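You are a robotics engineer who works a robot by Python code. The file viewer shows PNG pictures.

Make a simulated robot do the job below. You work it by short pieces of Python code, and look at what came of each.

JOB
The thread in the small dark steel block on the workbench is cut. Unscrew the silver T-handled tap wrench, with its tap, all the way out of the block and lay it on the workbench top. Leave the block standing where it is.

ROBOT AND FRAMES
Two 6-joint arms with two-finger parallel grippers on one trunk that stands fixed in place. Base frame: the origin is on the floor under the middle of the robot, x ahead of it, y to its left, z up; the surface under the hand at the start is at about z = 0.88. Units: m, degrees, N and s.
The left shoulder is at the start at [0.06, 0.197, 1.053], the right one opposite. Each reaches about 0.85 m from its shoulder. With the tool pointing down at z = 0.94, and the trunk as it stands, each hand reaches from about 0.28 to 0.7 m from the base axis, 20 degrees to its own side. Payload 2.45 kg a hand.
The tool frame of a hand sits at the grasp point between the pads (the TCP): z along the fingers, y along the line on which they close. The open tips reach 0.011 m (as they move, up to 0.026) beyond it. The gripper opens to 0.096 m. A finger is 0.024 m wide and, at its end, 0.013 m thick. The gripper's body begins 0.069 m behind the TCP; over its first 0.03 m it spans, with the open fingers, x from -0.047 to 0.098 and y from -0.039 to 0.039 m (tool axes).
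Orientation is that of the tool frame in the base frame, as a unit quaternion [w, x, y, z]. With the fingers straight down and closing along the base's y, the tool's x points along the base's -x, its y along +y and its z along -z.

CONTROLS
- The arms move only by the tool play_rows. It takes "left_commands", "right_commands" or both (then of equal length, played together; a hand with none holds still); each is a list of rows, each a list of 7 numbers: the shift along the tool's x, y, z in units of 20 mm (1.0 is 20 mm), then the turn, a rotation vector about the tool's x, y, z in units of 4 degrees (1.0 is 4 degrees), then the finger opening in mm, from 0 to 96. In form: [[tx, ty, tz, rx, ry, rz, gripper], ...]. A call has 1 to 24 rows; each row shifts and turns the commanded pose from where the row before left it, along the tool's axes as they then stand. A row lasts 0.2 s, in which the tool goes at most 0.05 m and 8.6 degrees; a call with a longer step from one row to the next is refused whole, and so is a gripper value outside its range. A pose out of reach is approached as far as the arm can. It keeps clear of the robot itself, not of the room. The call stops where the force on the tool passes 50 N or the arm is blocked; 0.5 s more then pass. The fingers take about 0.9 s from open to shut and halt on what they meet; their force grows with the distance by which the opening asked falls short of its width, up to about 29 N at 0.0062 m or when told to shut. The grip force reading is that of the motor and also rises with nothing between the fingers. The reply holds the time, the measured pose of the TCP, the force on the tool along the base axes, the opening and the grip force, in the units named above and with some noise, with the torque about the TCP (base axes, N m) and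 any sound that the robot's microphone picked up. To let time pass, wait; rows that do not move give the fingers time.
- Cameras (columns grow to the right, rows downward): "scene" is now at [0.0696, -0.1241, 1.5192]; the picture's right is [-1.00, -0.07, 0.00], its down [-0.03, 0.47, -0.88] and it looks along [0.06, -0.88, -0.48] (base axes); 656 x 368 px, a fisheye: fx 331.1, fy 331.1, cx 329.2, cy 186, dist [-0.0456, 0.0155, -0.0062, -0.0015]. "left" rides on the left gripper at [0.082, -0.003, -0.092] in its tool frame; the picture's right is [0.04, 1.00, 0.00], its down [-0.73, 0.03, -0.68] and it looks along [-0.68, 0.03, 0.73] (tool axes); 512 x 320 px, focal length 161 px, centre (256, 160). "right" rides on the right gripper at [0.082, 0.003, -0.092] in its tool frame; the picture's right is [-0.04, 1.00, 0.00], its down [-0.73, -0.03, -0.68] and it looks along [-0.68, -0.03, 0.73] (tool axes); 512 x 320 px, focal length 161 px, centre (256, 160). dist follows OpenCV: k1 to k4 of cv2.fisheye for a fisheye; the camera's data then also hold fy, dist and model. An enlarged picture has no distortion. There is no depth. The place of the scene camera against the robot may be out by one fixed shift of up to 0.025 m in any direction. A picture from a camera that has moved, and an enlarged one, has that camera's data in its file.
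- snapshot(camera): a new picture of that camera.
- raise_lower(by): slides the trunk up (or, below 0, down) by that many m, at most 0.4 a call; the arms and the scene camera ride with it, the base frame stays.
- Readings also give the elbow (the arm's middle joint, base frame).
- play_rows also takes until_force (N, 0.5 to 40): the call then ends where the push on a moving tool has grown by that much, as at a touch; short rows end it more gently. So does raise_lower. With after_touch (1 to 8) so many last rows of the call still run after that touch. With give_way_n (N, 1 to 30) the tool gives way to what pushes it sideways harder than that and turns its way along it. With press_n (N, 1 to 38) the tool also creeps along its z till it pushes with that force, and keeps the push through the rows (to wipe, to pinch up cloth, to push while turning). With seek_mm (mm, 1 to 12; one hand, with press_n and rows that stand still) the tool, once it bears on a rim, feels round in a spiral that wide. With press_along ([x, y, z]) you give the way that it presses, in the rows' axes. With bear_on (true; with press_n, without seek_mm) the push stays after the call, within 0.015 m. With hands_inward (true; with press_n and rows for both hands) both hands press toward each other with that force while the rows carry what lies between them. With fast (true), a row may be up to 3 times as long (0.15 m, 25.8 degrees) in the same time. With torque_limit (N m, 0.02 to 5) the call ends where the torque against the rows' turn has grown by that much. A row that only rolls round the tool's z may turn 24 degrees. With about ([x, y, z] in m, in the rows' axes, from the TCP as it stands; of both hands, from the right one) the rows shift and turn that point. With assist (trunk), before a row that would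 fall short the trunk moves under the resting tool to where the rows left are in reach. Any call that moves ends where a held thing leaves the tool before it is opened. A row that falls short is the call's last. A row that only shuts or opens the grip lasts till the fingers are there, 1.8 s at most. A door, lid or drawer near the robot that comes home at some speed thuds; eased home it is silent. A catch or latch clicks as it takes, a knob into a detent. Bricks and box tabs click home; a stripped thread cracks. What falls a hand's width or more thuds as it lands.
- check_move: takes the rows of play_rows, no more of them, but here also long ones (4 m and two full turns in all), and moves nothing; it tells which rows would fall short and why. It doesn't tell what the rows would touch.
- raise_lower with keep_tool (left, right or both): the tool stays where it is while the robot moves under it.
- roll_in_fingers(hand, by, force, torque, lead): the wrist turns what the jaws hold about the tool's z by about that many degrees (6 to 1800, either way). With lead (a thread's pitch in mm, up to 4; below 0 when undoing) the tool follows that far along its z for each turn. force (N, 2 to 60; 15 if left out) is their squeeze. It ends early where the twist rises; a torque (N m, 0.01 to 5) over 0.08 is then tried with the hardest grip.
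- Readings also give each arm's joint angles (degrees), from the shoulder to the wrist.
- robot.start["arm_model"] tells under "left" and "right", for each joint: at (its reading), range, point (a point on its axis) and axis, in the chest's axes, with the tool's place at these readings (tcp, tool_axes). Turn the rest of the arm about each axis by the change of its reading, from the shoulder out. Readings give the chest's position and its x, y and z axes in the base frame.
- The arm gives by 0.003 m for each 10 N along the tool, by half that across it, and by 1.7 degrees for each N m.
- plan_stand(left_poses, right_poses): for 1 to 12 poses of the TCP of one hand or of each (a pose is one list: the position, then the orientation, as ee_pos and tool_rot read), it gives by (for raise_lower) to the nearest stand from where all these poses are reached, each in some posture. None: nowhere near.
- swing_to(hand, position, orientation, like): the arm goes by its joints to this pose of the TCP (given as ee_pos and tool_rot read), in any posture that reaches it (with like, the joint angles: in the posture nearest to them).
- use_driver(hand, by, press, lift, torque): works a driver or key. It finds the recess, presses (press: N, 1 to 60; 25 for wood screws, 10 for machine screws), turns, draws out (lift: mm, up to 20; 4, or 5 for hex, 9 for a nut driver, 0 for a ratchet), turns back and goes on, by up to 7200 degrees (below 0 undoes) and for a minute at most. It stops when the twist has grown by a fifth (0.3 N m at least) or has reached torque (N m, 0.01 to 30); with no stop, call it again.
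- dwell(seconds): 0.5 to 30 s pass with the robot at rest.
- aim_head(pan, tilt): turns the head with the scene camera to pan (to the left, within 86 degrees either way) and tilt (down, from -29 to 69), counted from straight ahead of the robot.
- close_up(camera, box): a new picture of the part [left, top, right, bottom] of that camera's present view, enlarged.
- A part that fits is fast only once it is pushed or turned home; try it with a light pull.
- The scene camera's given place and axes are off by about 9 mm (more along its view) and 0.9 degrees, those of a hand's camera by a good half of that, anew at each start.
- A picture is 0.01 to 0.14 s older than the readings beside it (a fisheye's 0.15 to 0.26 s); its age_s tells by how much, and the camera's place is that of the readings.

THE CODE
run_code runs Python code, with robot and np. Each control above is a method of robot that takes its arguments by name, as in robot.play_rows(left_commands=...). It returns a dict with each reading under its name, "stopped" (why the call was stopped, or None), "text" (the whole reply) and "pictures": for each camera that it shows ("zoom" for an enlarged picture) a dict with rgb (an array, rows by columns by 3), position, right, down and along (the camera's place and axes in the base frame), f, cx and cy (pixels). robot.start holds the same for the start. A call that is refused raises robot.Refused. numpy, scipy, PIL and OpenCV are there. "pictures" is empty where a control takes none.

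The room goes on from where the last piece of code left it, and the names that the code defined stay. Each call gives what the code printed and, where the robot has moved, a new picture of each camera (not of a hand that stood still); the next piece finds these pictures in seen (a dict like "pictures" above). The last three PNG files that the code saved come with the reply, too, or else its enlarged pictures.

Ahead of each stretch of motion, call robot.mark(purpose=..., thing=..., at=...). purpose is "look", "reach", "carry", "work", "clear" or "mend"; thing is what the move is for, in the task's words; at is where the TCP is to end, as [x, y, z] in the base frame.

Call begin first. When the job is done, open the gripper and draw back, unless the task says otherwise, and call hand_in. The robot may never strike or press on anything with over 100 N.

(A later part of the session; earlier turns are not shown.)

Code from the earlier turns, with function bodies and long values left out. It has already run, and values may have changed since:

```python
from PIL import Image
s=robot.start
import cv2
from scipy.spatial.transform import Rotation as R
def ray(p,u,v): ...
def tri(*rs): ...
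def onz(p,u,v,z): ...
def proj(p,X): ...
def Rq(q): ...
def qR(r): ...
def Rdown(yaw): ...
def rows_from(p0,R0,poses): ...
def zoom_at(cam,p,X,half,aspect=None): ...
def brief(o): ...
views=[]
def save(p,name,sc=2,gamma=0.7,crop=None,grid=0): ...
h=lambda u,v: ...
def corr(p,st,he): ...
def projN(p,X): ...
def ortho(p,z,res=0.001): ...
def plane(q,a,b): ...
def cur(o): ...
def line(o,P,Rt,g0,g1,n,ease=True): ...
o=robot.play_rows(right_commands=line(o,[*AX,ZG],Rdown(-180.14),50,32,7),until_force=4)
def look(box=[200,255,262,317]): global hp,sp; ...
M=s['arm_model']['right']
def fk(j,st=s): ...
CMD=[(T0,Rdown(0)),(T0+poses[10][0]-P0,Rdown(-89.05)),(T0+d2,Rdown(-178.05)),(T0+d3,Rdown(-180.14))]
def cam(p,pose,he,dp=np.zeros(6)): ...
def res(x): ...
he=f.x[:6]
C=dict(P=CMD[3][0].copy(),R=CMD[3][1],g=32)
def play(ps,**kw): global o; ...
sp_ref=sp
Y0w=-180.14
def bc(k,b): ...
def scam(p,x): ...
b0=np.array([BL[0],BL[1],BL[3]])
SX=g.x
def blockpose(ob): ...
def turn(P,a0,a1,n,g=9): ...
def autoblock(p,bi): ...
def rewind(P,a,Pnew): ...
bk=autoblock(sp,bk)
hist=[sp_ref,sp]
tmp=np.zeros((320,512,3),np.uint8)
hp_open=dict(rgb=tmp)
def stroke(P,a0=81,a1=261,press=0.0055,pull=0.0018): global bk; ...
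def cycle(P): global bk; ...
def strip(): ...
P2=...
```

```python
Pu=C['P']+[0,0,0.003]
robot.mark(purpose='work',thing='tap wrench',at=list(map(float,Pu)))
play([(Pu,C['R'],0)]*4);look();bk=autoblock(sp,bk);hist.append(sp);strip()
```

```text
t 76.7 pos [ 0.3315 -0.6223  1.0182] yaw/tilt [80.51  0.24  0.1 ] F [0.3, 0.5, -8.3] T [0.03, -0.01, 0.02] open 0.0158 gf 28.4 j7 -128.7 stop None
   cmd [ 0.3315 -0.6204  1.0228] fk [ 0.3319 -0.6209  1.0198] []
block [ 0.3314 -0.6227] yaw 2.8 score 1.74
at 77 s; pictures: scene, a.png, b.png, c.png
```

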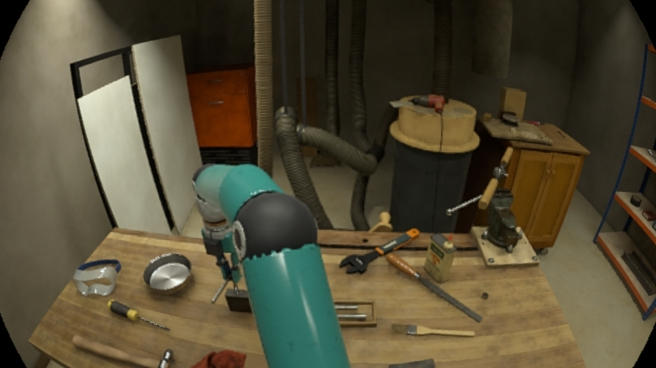

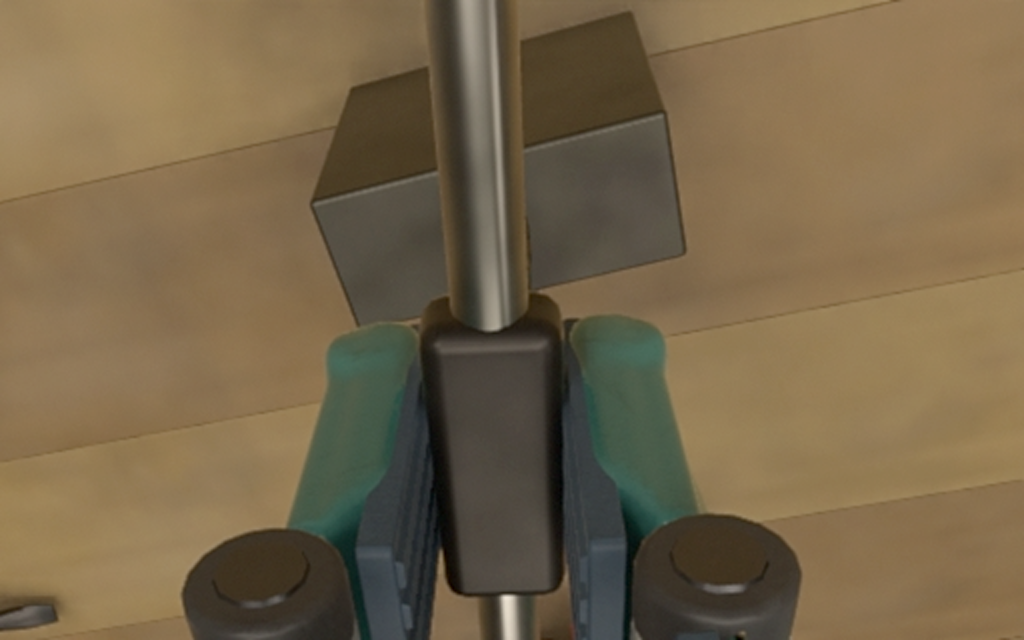

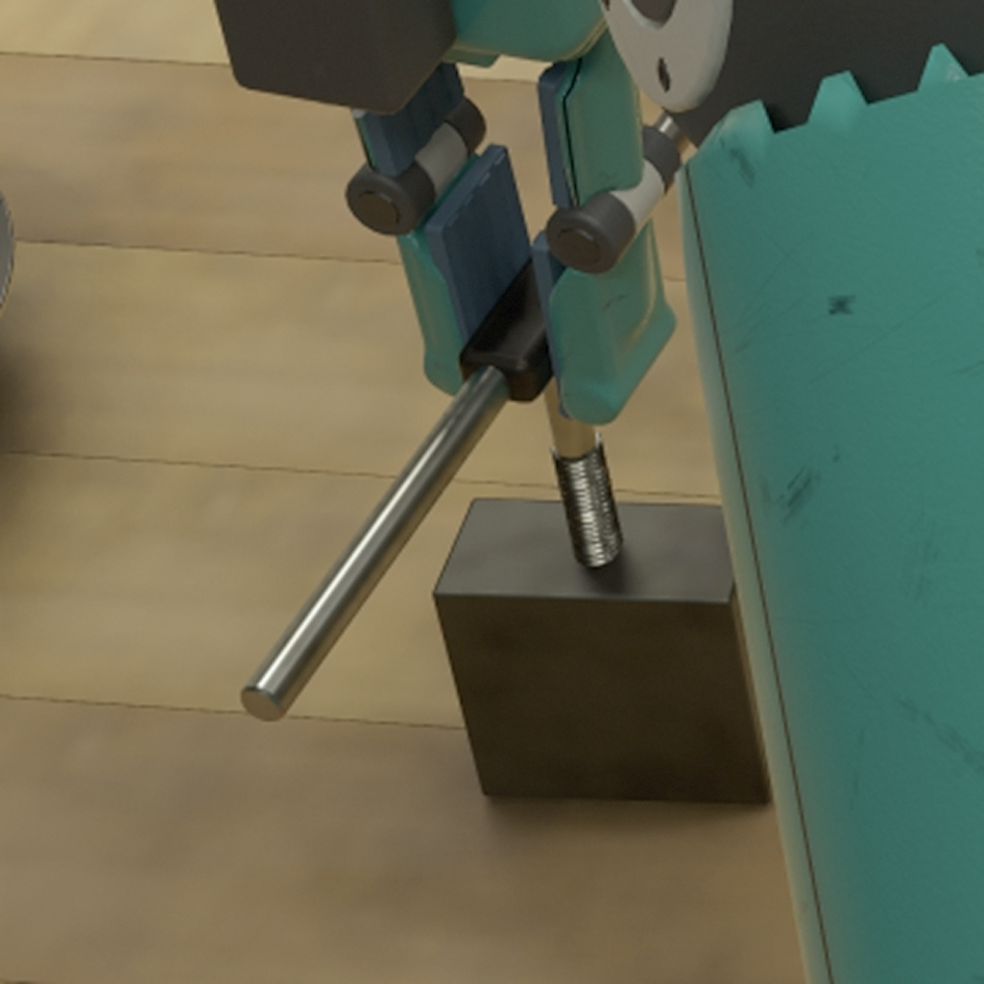

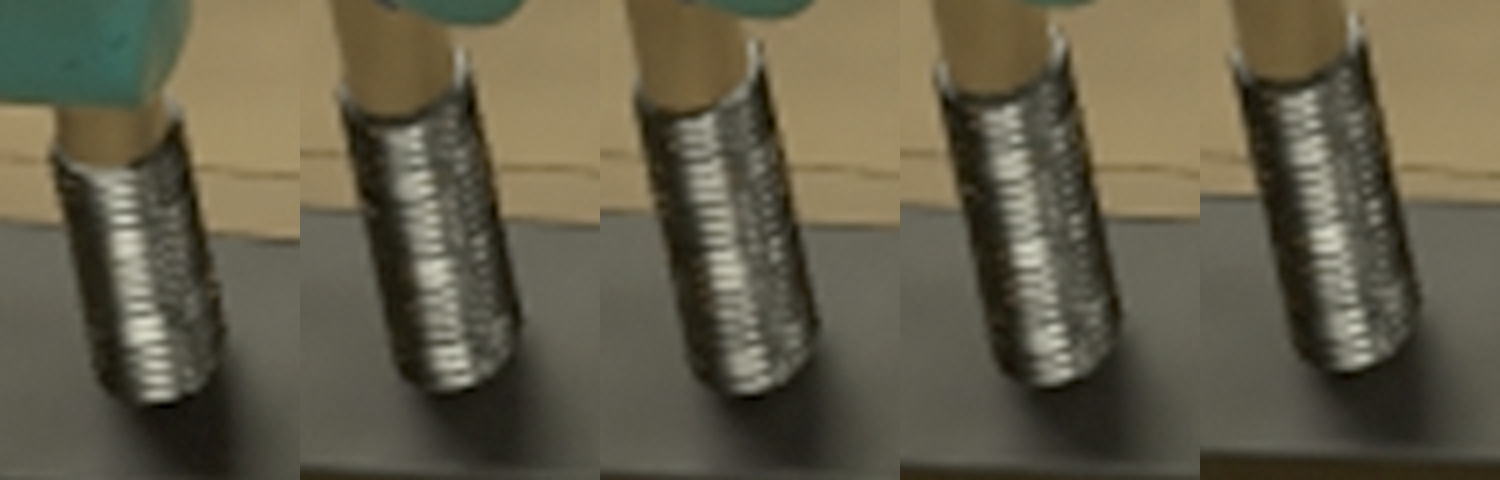

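```python
def cycle(P):
    global bk
    Pn=P+[0,0,0.0002]
    Pnew=np.array([bk[0]+0.0006,bk[1]+0.0003,P[2]+0.00075])
    robot.mark(purpose='reach',thing='tap wrench',at=list(map(float,Pnew)))
    play([((Pn+C['P'])/2,C['R'],C['g']),(Pn,C['R'],C['g'])]+rewind(Pn,261,Pnew))
    look();b=autoblock(sp,bk);save(hp,'c.png')
    T=hp_open['rgb'][140:310,200:300];m=cv2.matchTemplate(hp['rgb'][120:320,170:330],T,cv2.TM_CCOEFF_NORMED)
    _,mx,_,loc=cv2.minMaxLoc(m);du,dv=loc[0]-30+3,loc[1]-20+1;print('match',round(mx,2),du,dv)
    if o['stopped'] or mx<0.8 or abs(du)>10 or abs(dv)>8 or np.linalg.norm(b[:2]-bk[:2])>0.002:
        print('CHECK');return Pnew,False
    bk=b;Pnew=Pnew+C['R'].apply([-dv*0.0001,du*0.00012,0])
    stroke(Pnew,pull=0.0026);hist.append(sp)
    return Pnew,(not o['stopped']) and o['right_ft_force'][2]<-3.5 and abs(np.degrees(bk[2]))<8
bk=np.array([0.331,-0.6213,0.045])
for i in range(2):
    P2,ok=cycle(P2)
    if not ok: break
strip()
```

```text
t 80.7 pos [ 0.3325 -0.6216  1.0165] yaw/tilt [-99.49   0.09  -0.07] F [-1.0, -0.3, 0.0] T [0.0, -0.04, 0.02] open 0.0234 gf 0.0 j7 51.1 stop None
   cmd [ 0.3316 -0.621   1.018 ] fk [ 0.332  -0.6211  1.0192] []
block [ 0.3307 -0.6225] yaw 2.4 score 1.99
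match 0.87 0 7
t 86.1 pos [ 0.3306 -0.6245  1.0202] yaw/tilt [80.34 -0.15 -0.18] F [0.3, -0.2, -1.8] T [0.01, 0.01, 0.01] open 0.0155 gf 29.0 j7 -128.9 stop None
   cmd [ 0.3315 -0.6217  1.0214] fk [ 0.3306 -0.6225  1.0214] []
block [ 0.3307 -0.6196] yaw -4.8 score 0.77
at 86 s; pictures: scene, a.png, b.png, c.png
```

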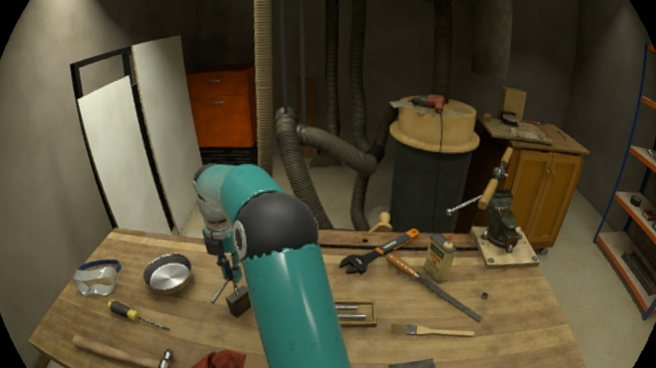

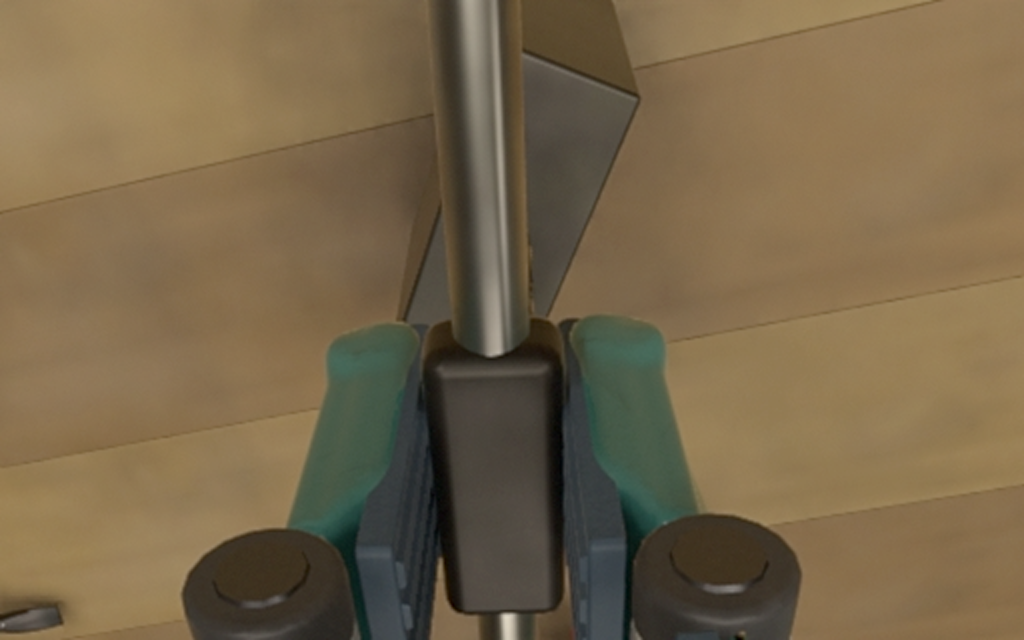

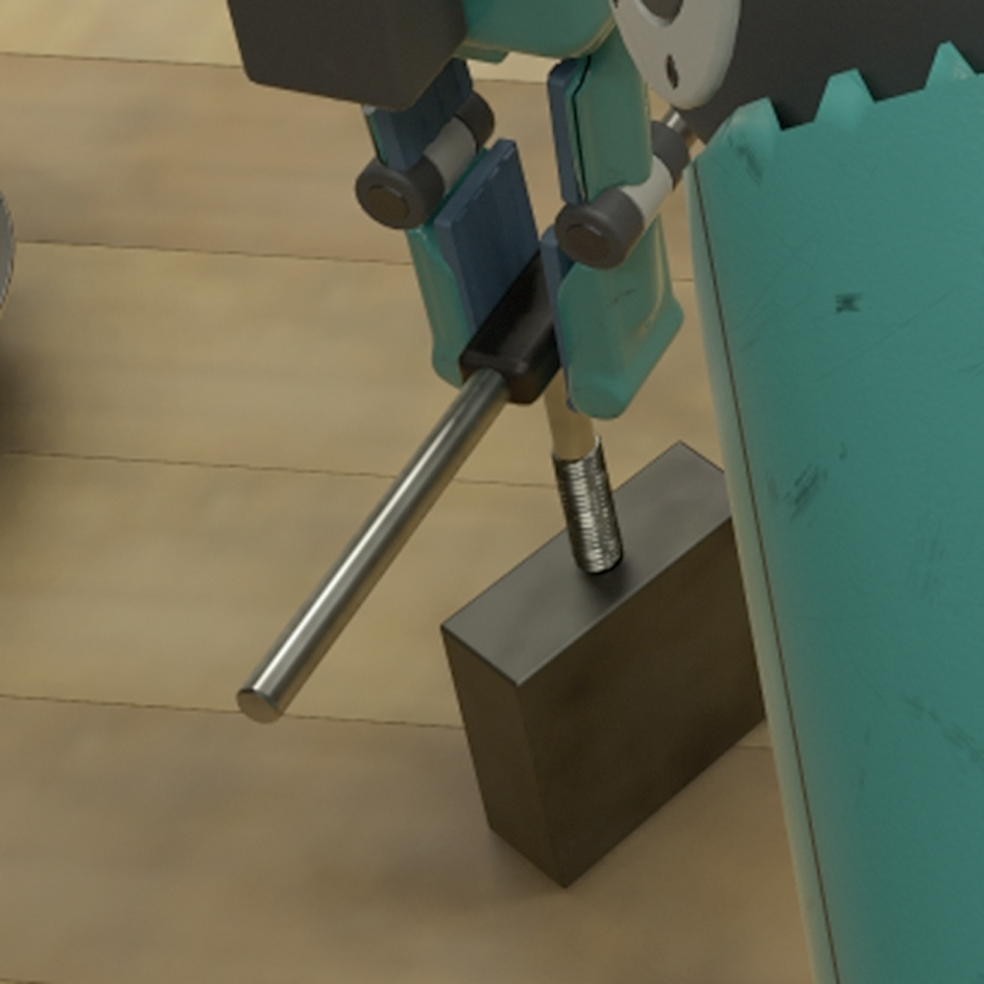

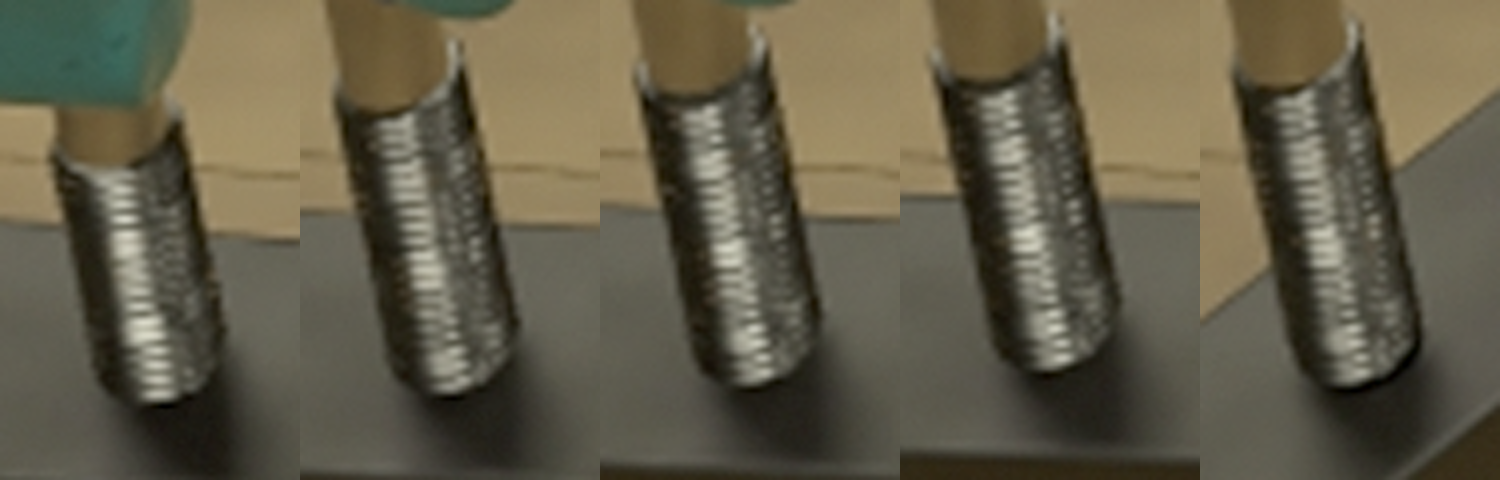

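```python
b0_=b0.copy();b0=np.array([0.33,-0.62,0.9])
bk=blockpose({(1,1,1):(519,685),(1,-1,1):(440,625),(-1,-1,1):(680,440),(1,1,0):(565,888),(1,-1,0):(490,828)});b0=b0_
def Rlay(th,yaw=80.86): return Rdown(yaw)*R.from_euler('x',th,degrees=True)
print('tool z',Rlay(68).apply([0,0,1]),'tool y',Rlay(68).apply([0,1,0]))
PL=np.array([0.372,-0.762,0.93])
Pup=C['P']+[0,0,0.025]
ps=[(Pup,C['R'],0)]+[(Pup+(PL-Pup)*np.array([t,t,t*t]),Rlay(68*t),0) for t in np.linspace(0,1,13)[1:]]+[(PL-[0,0,0.02],Rlay(68),0)]+[(PL+[0.02*t,0,-0.02],Rlay(68*(1-t)),0) for t in np.linspace(0,1,9)[1:]]
print(robot.check_move(right_commands=rows_from(C['P'],C['R'],ps))['text'])
robot.mark(purpose='carry',thing='tap wrench',at=[0.372,-0.762,0.917])
p0=C['P'].copy()
play([(p0+[0,0,dz],C['R'],0) for dz in(0.004,0.009,0.014,0.02,0.025)],until_force=4)
look(box=[200,250,262,312])
```

```text
block [ 0.3303 -0.6207] yaw 57.6 [ 0.2 -0.1  0.6 -0.2 -0.4  0.8  0.2  0.3 -0.7 -0.6]
tool z [ 0.9154 -0.1473 -0.3746] tool y [-0.3699  0.0595 -0.9272]
right hand would fall short: row 8, 9, 10, 11, 12, 13, 14, 20, 21, 22 (row 8: joint 6 at its end (1 is at the shoulder); short by 0.004 m and 2.0 degrees; no clear posture reaches the last pose from here; it does with the tool turned by [-24.0, -17.0, 0.0] degrees about the base axes; with assist the robot looks for a place from which the rows are in reach)
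t 87.5 pos [ 0.3303 -0.6244  1.0443] yaw/tilt [80.34 -0.15 -0.18] F [0.5, -0.1, -1.1] T [-0.02, 0.02, -0.04] open 0.0155 gf 28.9 j7 -129.2 stop None
   cmd [ 0.3315 -0.6217  1.0464] fk [ 0.3305 -0.6229  1.0472] []
at 88 s; pictures: scene, right, a.png, b.png
```

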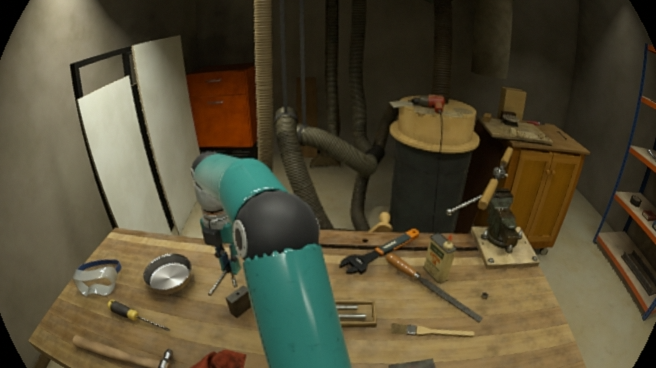

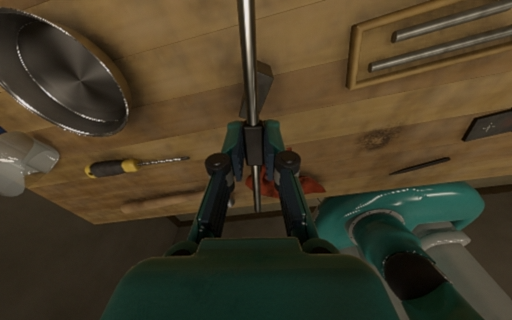

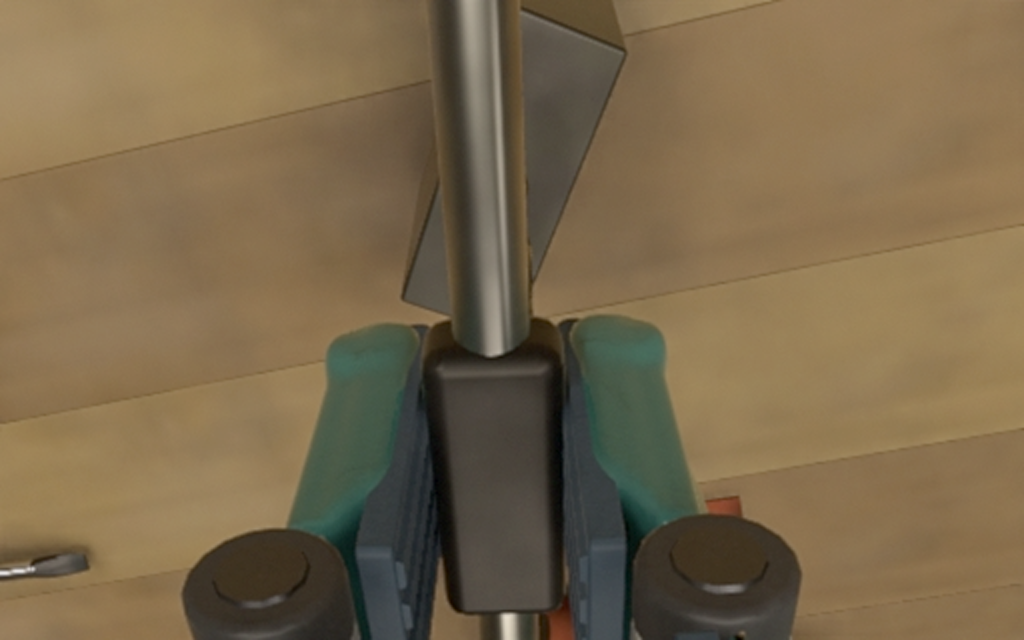

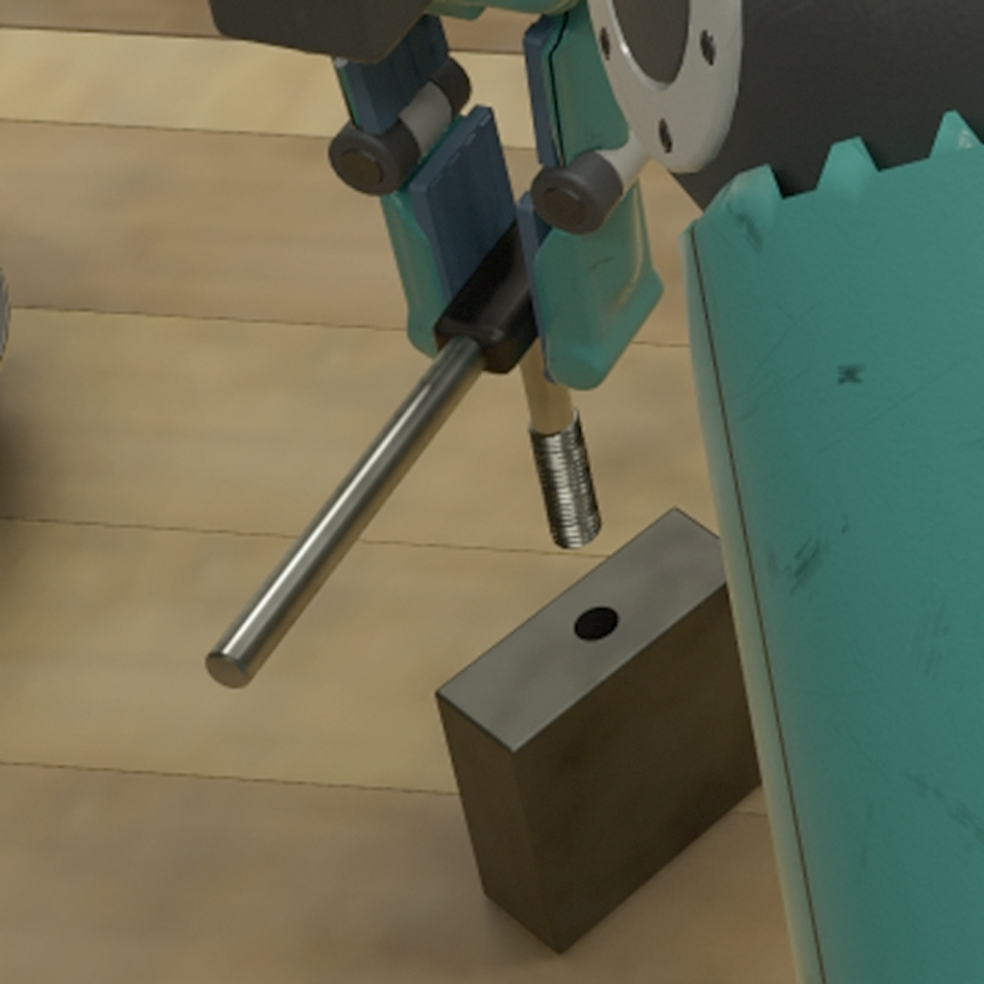

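```python
IDX=[0,1,3,4,5,6];RNG=np.array(M['range'])
AXS=np.array(M['axis'],float);PTS=np.array(M['point'],float);AT=np.array(M['at']);CH=np.array(o['chest position'])
TA=R.from_matrix(np.array(M['tool_axes']).T).as_matrix()
def rod(a,t):
    K=np.array([[0,-a[2],a[1]],[a[2],0,-a[0]],[-a[1],a[0],0]]);return np.eye(3)+np.sin(t)*K+(1-np.cos(t))*K@K
def fkj(j):
    Rm=np.eye(3);t=CH.copy();A=[];Pt=[]
    for i in IDX:
        a=AXS[i]/np.linalg.norm(AXS[i]);A.append(Rm@a);Pt.append(Rm@PTS[i]+t)
        Q=rod(a,np.radians(j[i]-AT[i]));t=t+Rm@(PTS[i]-Q@PTS[i]);Rm=Rm@Q
    p=Rm@np.array(M['tcp'])+t;A=np.array(A);Pt=np.array(Pt)
    return p,Rm@TA,np.r_[np.cross(A,p-Pt).T,A.T],Pt
def ik(P,Rt,j):
    j=np.array(j,float);Rm_=Rt.as_matrix()
    for _ in range(12):
        p,Rm,J,Pt=fkj(j);E=Rm_@Rm.T;e=np.r_[P-p,0.5*np.array([E[2,1]-E[1,2],E[0,2]-E[2,0],E[1,0]-E[0,1]])]
        if np.abs(e).max()<3e-4: return j,True
        j[IDX]+=np.degrees(np.clip(np.linalg.solve(J.T@J+1e-5*np.eye(6),J.T@e),-.4,.4))
    return j,False
BOX=[(0.30,0.36,-0.655,-0.587,0.06),(-0.02,0.2,-0.67,-0.585,0.02),(0.28,0.41,-0.49,-0.31,0.03),(0.2,0.28,-0.41,-0.31,0.02),(0.45,0.485,-0.45,-0.33,0.03),(0.48,0.76,-0.41,-0.35,0.03),(0.495,0.73,-0.545,-0.505,0.03),(0.505,0.68,-0.775,-0.605,0.04),(-0.15,0.1,-0.9,-0.75,0.015),(-0.07,0.07,-0.39,-0.35,0.012),(-0.2,-0.06,-0.51,-0.41,0.01),(-0.6,0.8,-1.2,-0.885,0.02),(-0.6,0.8,-0.27,0,0.005)]
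def clear(X,r):
    m=9
    for x0,x1,y0,y1,hh in BOX:
        d=np.linalg.norm(np.maximum(0,np.maximum(np.array([x0,y0,0.8])-X,X-np.array([x1,y1,0.88+hh]))),axis=1)-r
        m=min(m,d.min())
    return m
HP=np.array([[x,0,0.015,0.006] for x in np.linspace(-.1,.1,9)]+[[0,0,0.08,0.006],[0,0,0.05,0.006],[0,0,0.01,0.028],[0,0,-0.03,0.035]]+[[x,0,-0.09,0.042] for x in(-0.01,0.03,0.065)]+[[0,0,z,0.05] for z in(-0.14,-0.18,-0.22)])
j0=np.array(o['right_joint angles']);Pc_,Rc_=C['P'].copy(),C['R']
out=[]
TH=66
for x in np.arange(0.06,0.5,0.03):
  for y in np.arange(-0.82,-0.42,0.03):
    for yaw in np.arange(-60,125,15):
      for sg in(1,-1):
        Rl=Rlay(sg*TH,yaw);P=np.array([x,y,0.918])
        c=clear(P+Rl.apply(HP[:,:3]),HP[:,3])
        W=P+Rl.apply(np.r_[HP[:11,:3],HP[:11,:3]+[0,0,0.025]]);W[:,2]=0.885
        c=min(c,clear(W,0.006))
        if c<0.025: continue
        j=j0.copy();js=[j];good=True
        for t in np.linspace(0,1,11)[1:]:
            j,ok=ik(Pc_+(P-Pc_)*[t,t,t*t],Rlay(sg*TH*t,80.86+(yaw-80.86)*t),j);js.append(j)
            if not ok or np.any((j<RNG[:,0]+6)[IDX]) or np.any((j>RNG[:,1]-6)[IDX]): good=False;break
        if not good: continue
        js=np.array(js);d=np.abs(np.diff(js,axis=0))
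        out.append((d.sum(),d.max(),c,x,y,yaw,sg,j))
out.sort(key=lambda a:a[0]);print(len(out))
for a in out[:30]: print(np.round(a[:7],3),np.round(a[7]))
```

```text
0
at 88 s; pictures: none, as the robot has not moved
```

```python
print(ik(Pc_,Rc_,j0),j0)
CH0=CH.copy()
cands=[]
def search(TH,dz,cmin=0.02,yaws=np.arange(-90,181,15),show=8):
    global CH
    out=[];nc=0
    for x in np.arange(-0.06,0.5,0.03):
      for y in np.arange(-0.82,-0.42,0.03):
        for yaw in yaws:
          for sg in(1,-1):
            Rl=Rlay(sg*TH,yaw);P=np.array([x,y,0.885+0.0815*np.cos(np.radians(TH))])
            c=clear(P+Rl.apply(HP[:,:3]),HP[:,3])
            if c<cmin: continue
            W=P+Rl.apply(np.r_[HP[:11,:3],HP[:11,:3]+[0,0,0.025]]);W[:,2]=0.885
            c=min(c,clear(W,0.006))
            if c<cmin: continue
            nc+=1
            j=j0.copy();js=[j];good=True
            for t in np.linspace(0,1,11)[1:]:
                CH=CH0+[0,0,dz*min(1,3*t)]
                j,ok=ik(Pc_+(P-Pc_)*[t,t,t*t],Rlay(sg*TH*t,80.86+(yaw-80.86)*t),j);js.append(j)
                if not ok or np.any((j<RNG[:,0]+4)[IDX]) or np.any((j>RNG[:,1]-4)[IDX]): good=False;break
            if not good: continue
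            js=np.array(js);d=np.abs(np.diff(js,axis=0))
            out.append((d.sum(),d.max(),c,x,y,yaw,sg,j))
    CH=CH0.copy()
    out.sort(key=lambda a:a[0]);print('TH',TH,'dz',dz,'free',nc,'ok',len(out))
    for a in out[:show]: print(np.round(a[:7],3),np.round(a[7]))
    return out
import time;t0=time.time()
o1=search(66,0,cmin=0.012);print(time.time()-t0)
j=j0
for t in np.linspace(0,1,11)[1:]:
    j,ok=ik(Pc_+(PL-Pc_)*[t,t,t*t],Rlay(66*t),j);print(np.round(j),ok)
```

```text
(array([  50.251 ,   18.288 ,    0.    ,   70.7553,  -13.0994,   75.6759,
       -129.5631]), True) [  50.4   18.1    0.    70.8  -13.1   75.5 -129.2]
TH 66 dz 0 free 357 ok 53
[129.257   5.305   0.013   0.12   -0.49   45.     -1.   ] [ 65.  35.   0.  92. -23. 101. -95.]
[129.408   5.057   0.013   0.09   -0.49   45.     -1.   ] [ 68.  34.   0.  95. -25.  98. -97.]
[133.283   5.316   0.013   0.03   -0.52   45.     -1.   ] [  76.   34.    0.   92.  -31.   98. -104.]
[133.584   5.015   0.013   0.06   -0.49   45.     -1.   ] [ 72.  32.   0.  98. -28.  96. -99.]
[134.197   5.813   0.013   0.06   -0.52   30.     -1.   ] [ 78.  37.   0.  84. -20. 105. -99.]
[134.612   6.065   0.013   0.09   -0.52   30.     -1.   ] [ 75.  38.   0.  81. -17. 106. -97.]
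[135.725   4.83    0.016   0.12   -0.46   60.     -1.   ] [ 57.  32.   0. 105. -30.  94. -94.]
[136.139   6.312   0.013   0.12   -0.52   30.     -1.   ] [ 72.  40.   0.  79. -15. 108. -94.]
3.252208709716797
[  53.   17.    0.   72.   -8.   70. -134.] True
[  57.   17.    0.   73.   -1.   64. -140.] True
[  60.   17.    0.   75.    7.   59. -146.] True
[  63.   18.    0.   77.   16.   54. -155.] True
[  67.   19.    0.   78.   27.   50. -165.] True
[  69.   22.    0.   79.   39.   48. -176.] True
[  72.   25.    0.   79.   51.   47. -188.] True
[  74.   29.    0.   78.   63.   49. -199.] True
[  76.   35.    0.   76.   73.   52. -209.] True
[  78.   41.    0.   72.   81.   56. -216.] True
at 88 s; pictures: none, as the robot has not moved
```

```python
o1.sort(key=lambda a:-a[2])
for a in o1[:14]: print(np.round(a[:7],3),np.round(a[7]))
pr=robot.snapshot(camera='right')['pictures']['right']
X0,X1,Y0,Y1=-0.15,0.60,-0.80,-0.22
qa=cam(pr,(C['P'],C['R']),he);qb=cam(views[2]['full'],CMD[2],he)
zr=robot.close_up(camera='right',box=[260,70,500,220])['pictures']['zoom'];save(zr,'b.png')
def topx(X): return (int((X[0]-X0)*1000),int((Y1-X[1])*1000))
ims=[ortho(qa,0.88),ortho(qb,0.88)]
PLx=np.array([0.15,-0.465,0.918]);Rl=Rlay(-66,70)
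for im in ims:
    W=PLx+Rl.apply(HP[:,:3])
    for w,r_ in zip(W,HP[:,3]): cv2.circle(im,topx(w),int(r_*1000),(255,255,255),1)
Image.fromarray(np.hstack(ims)).save('a.png')
print([round(clear(w[None],r_),3) for w,r_ in zip(W,HP[:,3])])
```

```text
[145.334   5.124   0.024   0.12   -0.46   75.     -1.   ] [ 51.  31.   0. 112. -39.  91. -94.]
[321.141  16.625   0.019   0.12   -0.46  -75.     -1.   ] [114.  23.   0. 126.  52.  80. -85.]
[332.296  16.875   0.019   0.15   -0.46  -75.     -1.   ] [109.  22.   0. 129.  56.  77. -85.]
[350.816  17.737   0.019   0.09   -0.46  -90.     -1.   ] [123.  23.   0. 132.  59.  79. -89.]
[363.657  17.992   0.019   0.12   -0.46  -90.     -1.   ] [119.  22.   0. 136.  63.  77. -90.]
[135.725   4.83    0.016   0.12   -0.46   60.     -1.   ] [ 57.  32.   0. 105. -30.  94. -94.]
[140.052   5.032   0.015   0.15   -0.46   75.     -1.   ] [ 48.  33.   0. 107. -37.  94. -94.]
[154.536   5.829   0.015   0.15   -0.46   90.     -1.   ] [ 42.  32.   0. 115. -46.  90. -93.]
[187.401  10.541   0.014   0.09   -0.49  -15.     -1.   ] [ 93.  35.   0.  90.  12. 101. -83.]
[190.623  10.791   0.014   0.12   -0.49  -15.     -1.   ] [ 89.  34.   0.  90.  14. 101. -80.]
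[195.503  11.036   0.014   0.15   -0.49  -15.     -1.   ] [ 86.  35.   0.  89.  17. 100. -77.]
[168.779   9.171   0.014   0.09   -0.49    0.     -1.   ] [ 87.  35.   0.  87.   3. 103. -87.]
[170.334   9.42    0.014   0.12   -0.49    0.     -1.   ] [ 83.  36.   0.  87.   5. 103. -84.]
[173.147   9.665   0.014   0.15   -0.49    0.     -1.   ] [ 80.  37.   0.  85.   8. 104. -81.]
[np.float64(0.025), np.float64(0.033), np.float64(0.041), np.float64(0.056), np.float64(0.075), np.float64(0.096), np.float64(0.073), np.float64(0.05), np.float64(0.027), np.float64(0.045), np.float64(0.064), np.float64(0.051), np.float64(0.04), np.float64(0.024), np.float64(0.041), np.float64(0.021), np.float64(0.018), np.float64(0.033), np.float64(0.036)]
at 88 s; pictures: b.png, a.png
```

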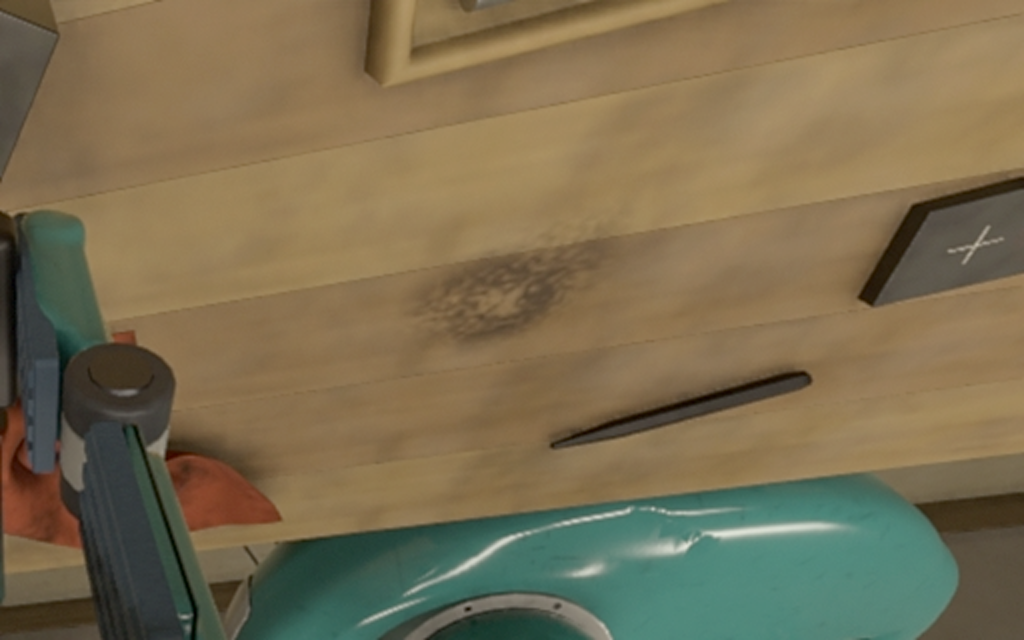

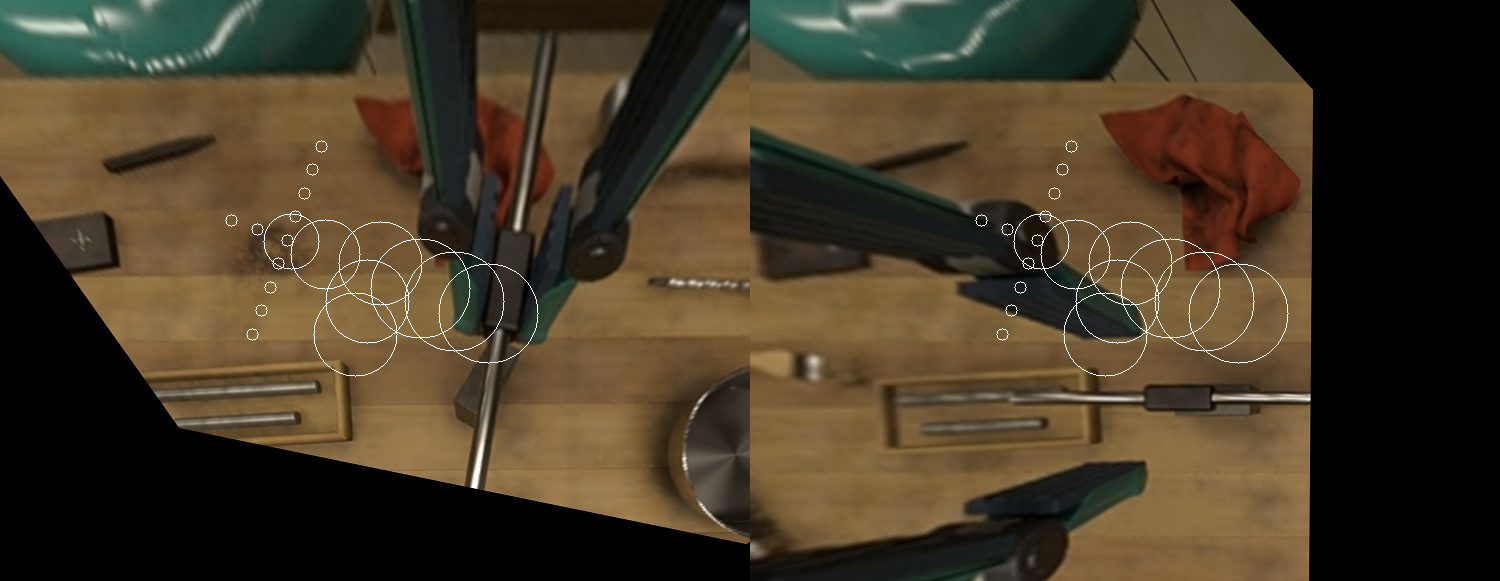

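```python
YL=75.;TH=66.
zt_=0.88+0.0815*np.cos(np.radians(TH))+0.005*np.sin(np.radians(TH))
PL=np.array([0.135,-0.458,zt_+0.012]);print(zt_)
N=18;ps=[]
for i in range(1,N+1):
    t=i/N;u=0.5-0.5*np.cos(np.pi*min(1,t*1.1));w=0.5-0.5*np.cos(np.pi*t**1.6)
    ps.append((Pc_+(PL-Pc_)*[u,u,w],Rlay(-TH*u,80.86+(YL-80.86)*u),0))
print([round(float(clear(P+Rl.apply(HP[:,:3]),HP[:,3])),3) for P,Rl,_ in ps])
ck=robot.check_move(right_commands=rows_from(C['P'],C['R'],ps+[(PL-[0,0,0.02],Rlay(-TH,YL),0),(PL+[-0.015,0.004,-0.018],Rlay(-40,YL),0),(PL+[-0.03,0.008,-0.02],Rlay(-10,YL),0)]))['text'];print(ck)
if 'every row' in ck:
    robot.mark(purpose='carry',thing='tap wrench',at=[0.135,-0.458,float(zt_)])
    play(ps)
    hp=robot.close_up(camera='right',box=[136,20,376,170])['pictures']['zoom'];save(hp,'a.png')
    sp=zoom_at('scene',s['pictures']['scene'],[0.13,-0.46,0.9],55);save(sp,'b.png',sc=1.5)
```

```text
0.9177167636988907
[0.02, 0.02, 0.02, 0.021, 0.032, 0.055, 0.067, 0.071, 0.082, 0.091, 0.081, 0.07, 0.06, 0.052, 0.045, 0.038, 0.032, 0.03]
every row is in reach
t 91.5 pos [ 0.134  -0.4567  0.9286] yaw/tilt [56.66 61.66 30.27] F [0.9, 0.5, -2.1] T [-0.02, -0.02, 0.01] open 0.0155 gf 29.3 j7 -94.3 stop None
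   cmd [ 0.135  -0.458   0.9297] fk [ 0.1351 -0.4577  0.9307] []
at 92 s; pictures: scene, right, a.png, b.png
```

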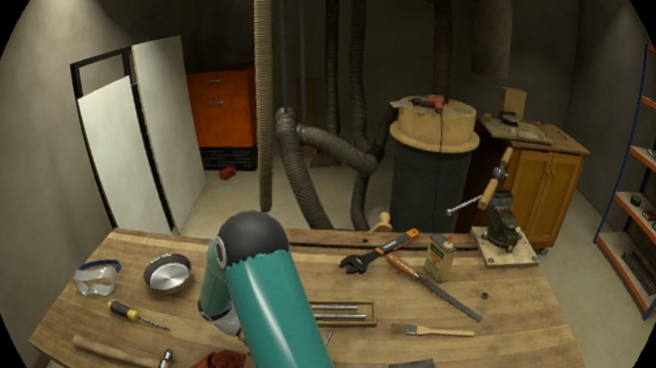

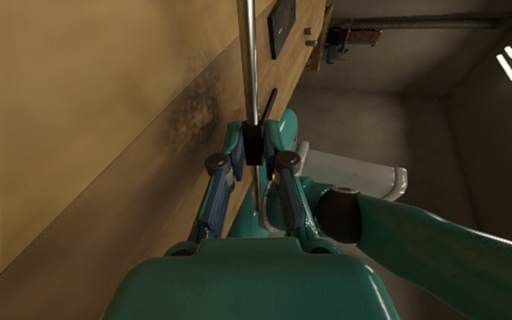

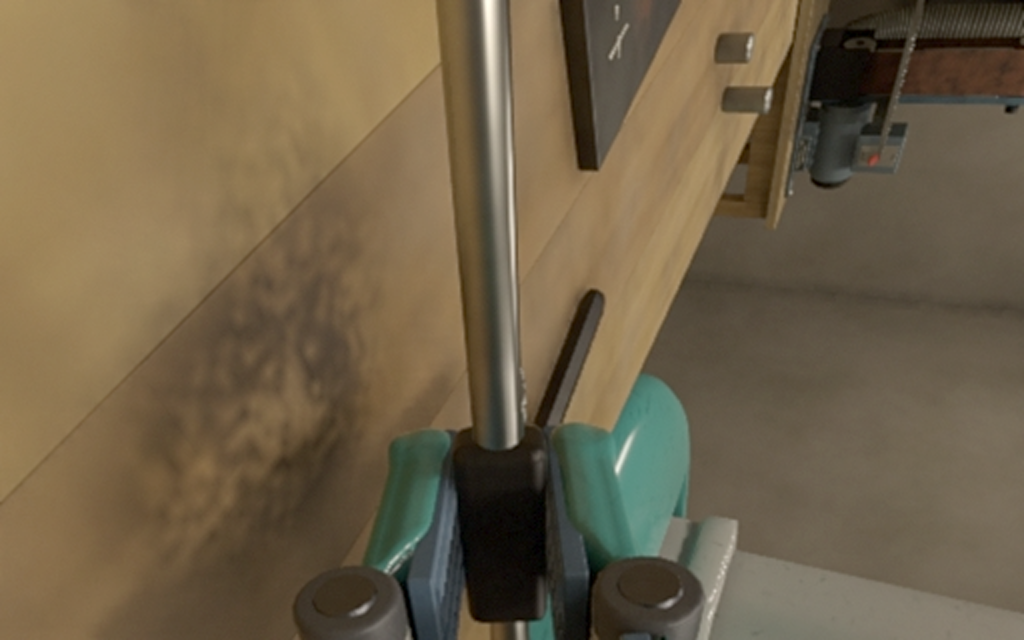

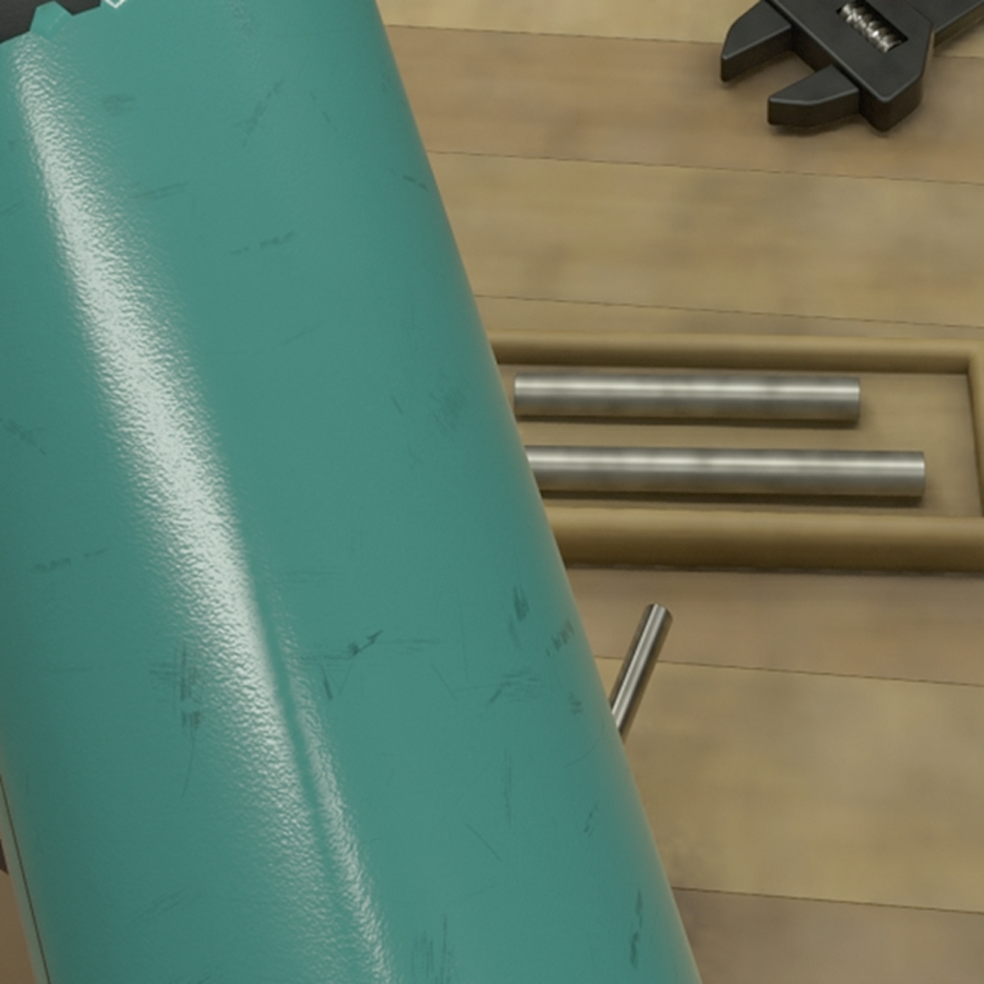

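```python
p0=C['P'].copy()
play([(p0-[0,0,0.002*i],C['R'],0) for i in range(1,9)],until_force=1.8)
print(o['text'])
hp=robot.close_up(camera='right',box=[136,40,376,190])['pictures']['zoom'];save(hp,'a.png')
```

```text
t 93.8 pos [ 0.136  -0.4567  0.9147] yaw/tilt [56.91 61.56 29.96] F [-0.5, 0.5, -1.0] T [-0.01, -0.02, -0.02] open 0.0155 gf 28.8 j7 -93.5 stop stopped in row 8 (right hand): the force on the tool changed by as much as was asked; the commanded pose now lies on the row's line, as far along as the tool got
   cmd [ 0.135  -0.458   0.9137] fk [ 0.1362 -0.4576  0.9171] []
time: 93.8
left_ee_pos: [0.464, -0.0502, 1.1425]
left_tool_rot: [0.0, 0.0, 1.0, 0.0]
left_ft_force: [0.6, -1.1, 0.4]
left_torque: [0.01, -0.01, 0.03]
left_opening: 0.0959
left_grip_force: 0.0
left_joint angles: [-40.0, 39.8, 0.0, 62.2, -15.1, 91.1, 41.5]
left_elbow: [0.2431, 0.1314, 1.3241]
right_ee_pos: [0.136, -0.4567, 0.9147]
right_tool_rot: [-0.329, -0.512, 0.667, 0.431]
right_ft_force: [-0.5, 0.5, -1.0]
right_torque: [-0.01, -0.02, -0.02]
right_opening: 0.0155
right_grip_force: 28.8
right_joint angles: [48.9, 31.6, 0.0, 109.9, -37.5, 91.8, -93.5]
right_elbow: [0.1954, -0.4346, 1.2493]
right joints allow a turn about the tool's z of: [260.0, -70.0]
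trunk travel left (down, up): [-0.528, 0.062]
chest position: [0.0014, 0.0002, 1.0518]
chest axes: [[1.0, 0.0, -0.0005], [0.0, 1.0, 0.0001], [0.0005, -0.0001, 1.0]]
head pan, tilt: [-85.9, 28.4]
stopped in row 8 (right hand): the force on the tool changed by as much as was asked; the commanded pose now lies on the row's line, as far along as the tool got
at 94 s; pictures: scene, right, a.png
```

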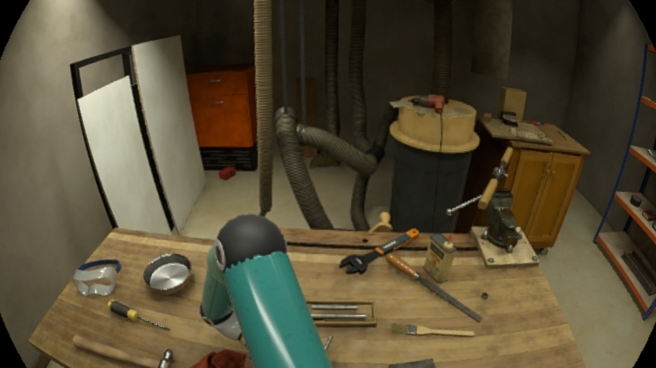

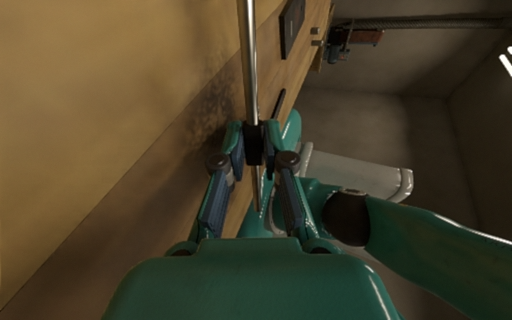

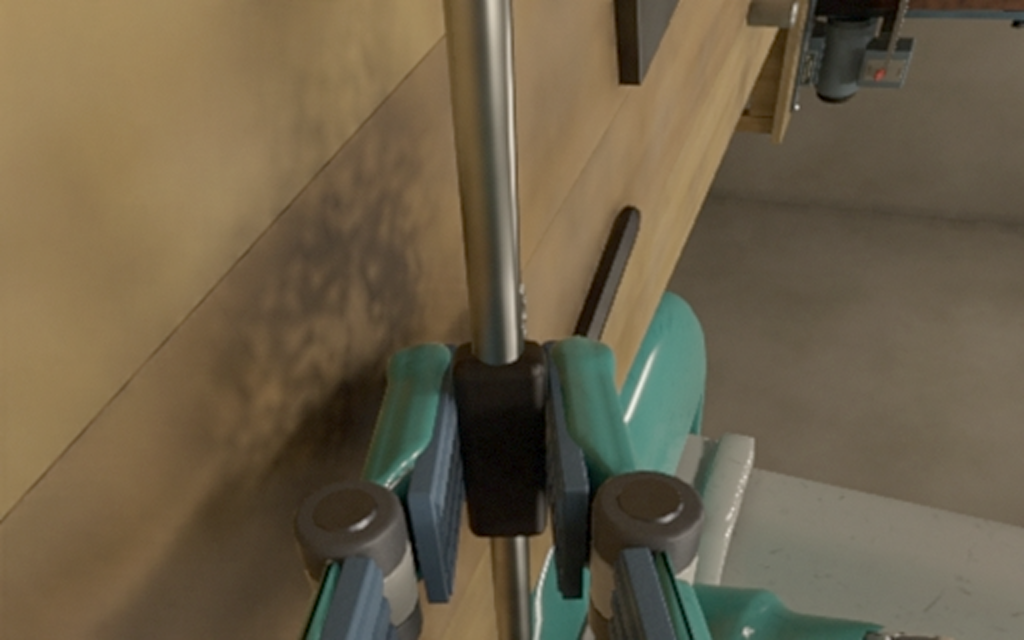

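```python
C['P']=np.array([0.135,-0.458,0.9162])
tipv=lambda g:np.array([0,-(g/2000+0.013),0.025])
tip0=C['P']+C['R'].apply(tipv(24));print(tip0)
back=-Rlay(-90,YL).apply([0,0,1])
ps=[(C['P'],C['R'],24)]
for i in range(1,12):
    t=i/11;th=TH+(22-TH)*t;g=24+20*t
    Rl=Rlay(-th,YL);ps.append((tip0+back*0.016*t*t-[0,0,0.001*t]-Rl.apply(tipv(g)),Rl,g))
robot.mark(purpose='carry',thing='tap wrench',at=list(map(float,ps[-1][0])))
play(ps)
hp=robot.close_up(camera='right',box=[136,40,376,190])['pictures']['zoom'];save(hp,'a.png')
```

```text
[ 0.1228 -0.4547  0.8832]
t 97.1 pos [ 0.1156 -0.4515  0.9159] yaw/tilt [73.63 21.23  6.09] F [-0.3, 0.3, -0.4] T [-0.01, 0.0, 0.0] open 0.0444 gf 0.0 j7 -108.3 stop None
   cmd [ 0.1159 -0.4529  0.9185] fk [ 0.1167 -0.4524  0.9185] []
at 97 s; pictures: scene, right, a.png
```

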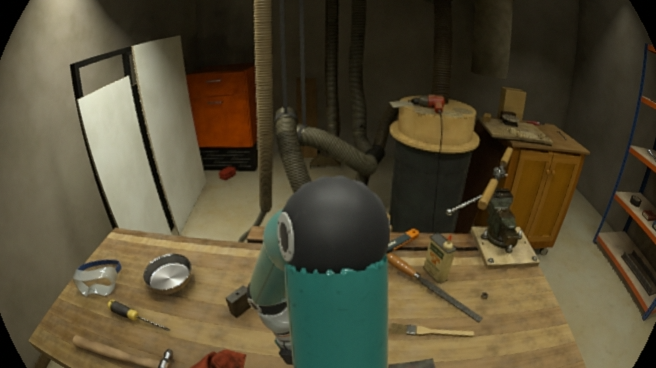

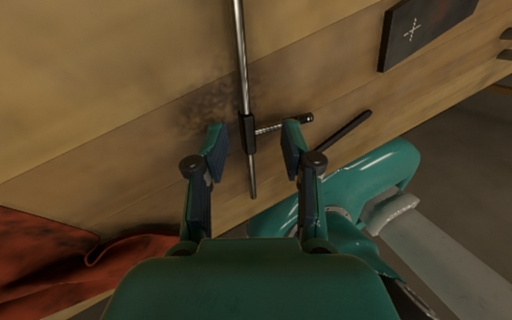

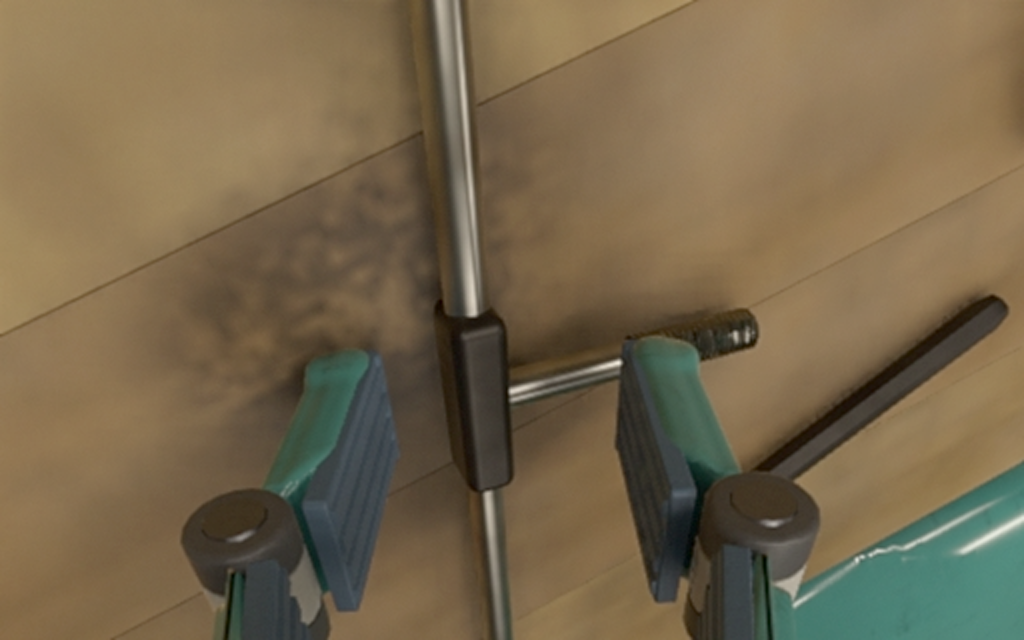

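```python
sp=robot.close_up(camera='scene',box=[200,255,262,317])['pictures']['zoom']
im=cv2.resize((255*(sp['rgb']/255.)**0.7).astype(np.uint8),None,fx=1.5,fy=1.5)
for k in [(1,1,1),(1,-1,1),(-1,-1,1),(-1,1,1),(1,1,0),(1,-1,0),(-1,1,0)]:
    cv2.circle(im,tuple(int(a) for a in projN(scam(sp,SX),bc(k,bk))*1.5),4,(255,0,0),1)
Image.fromarray(im).save('a.png');print(bk)
```

```text
[ 0.3303 -0.6207  1.006 ]
at 97 s; pictures: a.png
```

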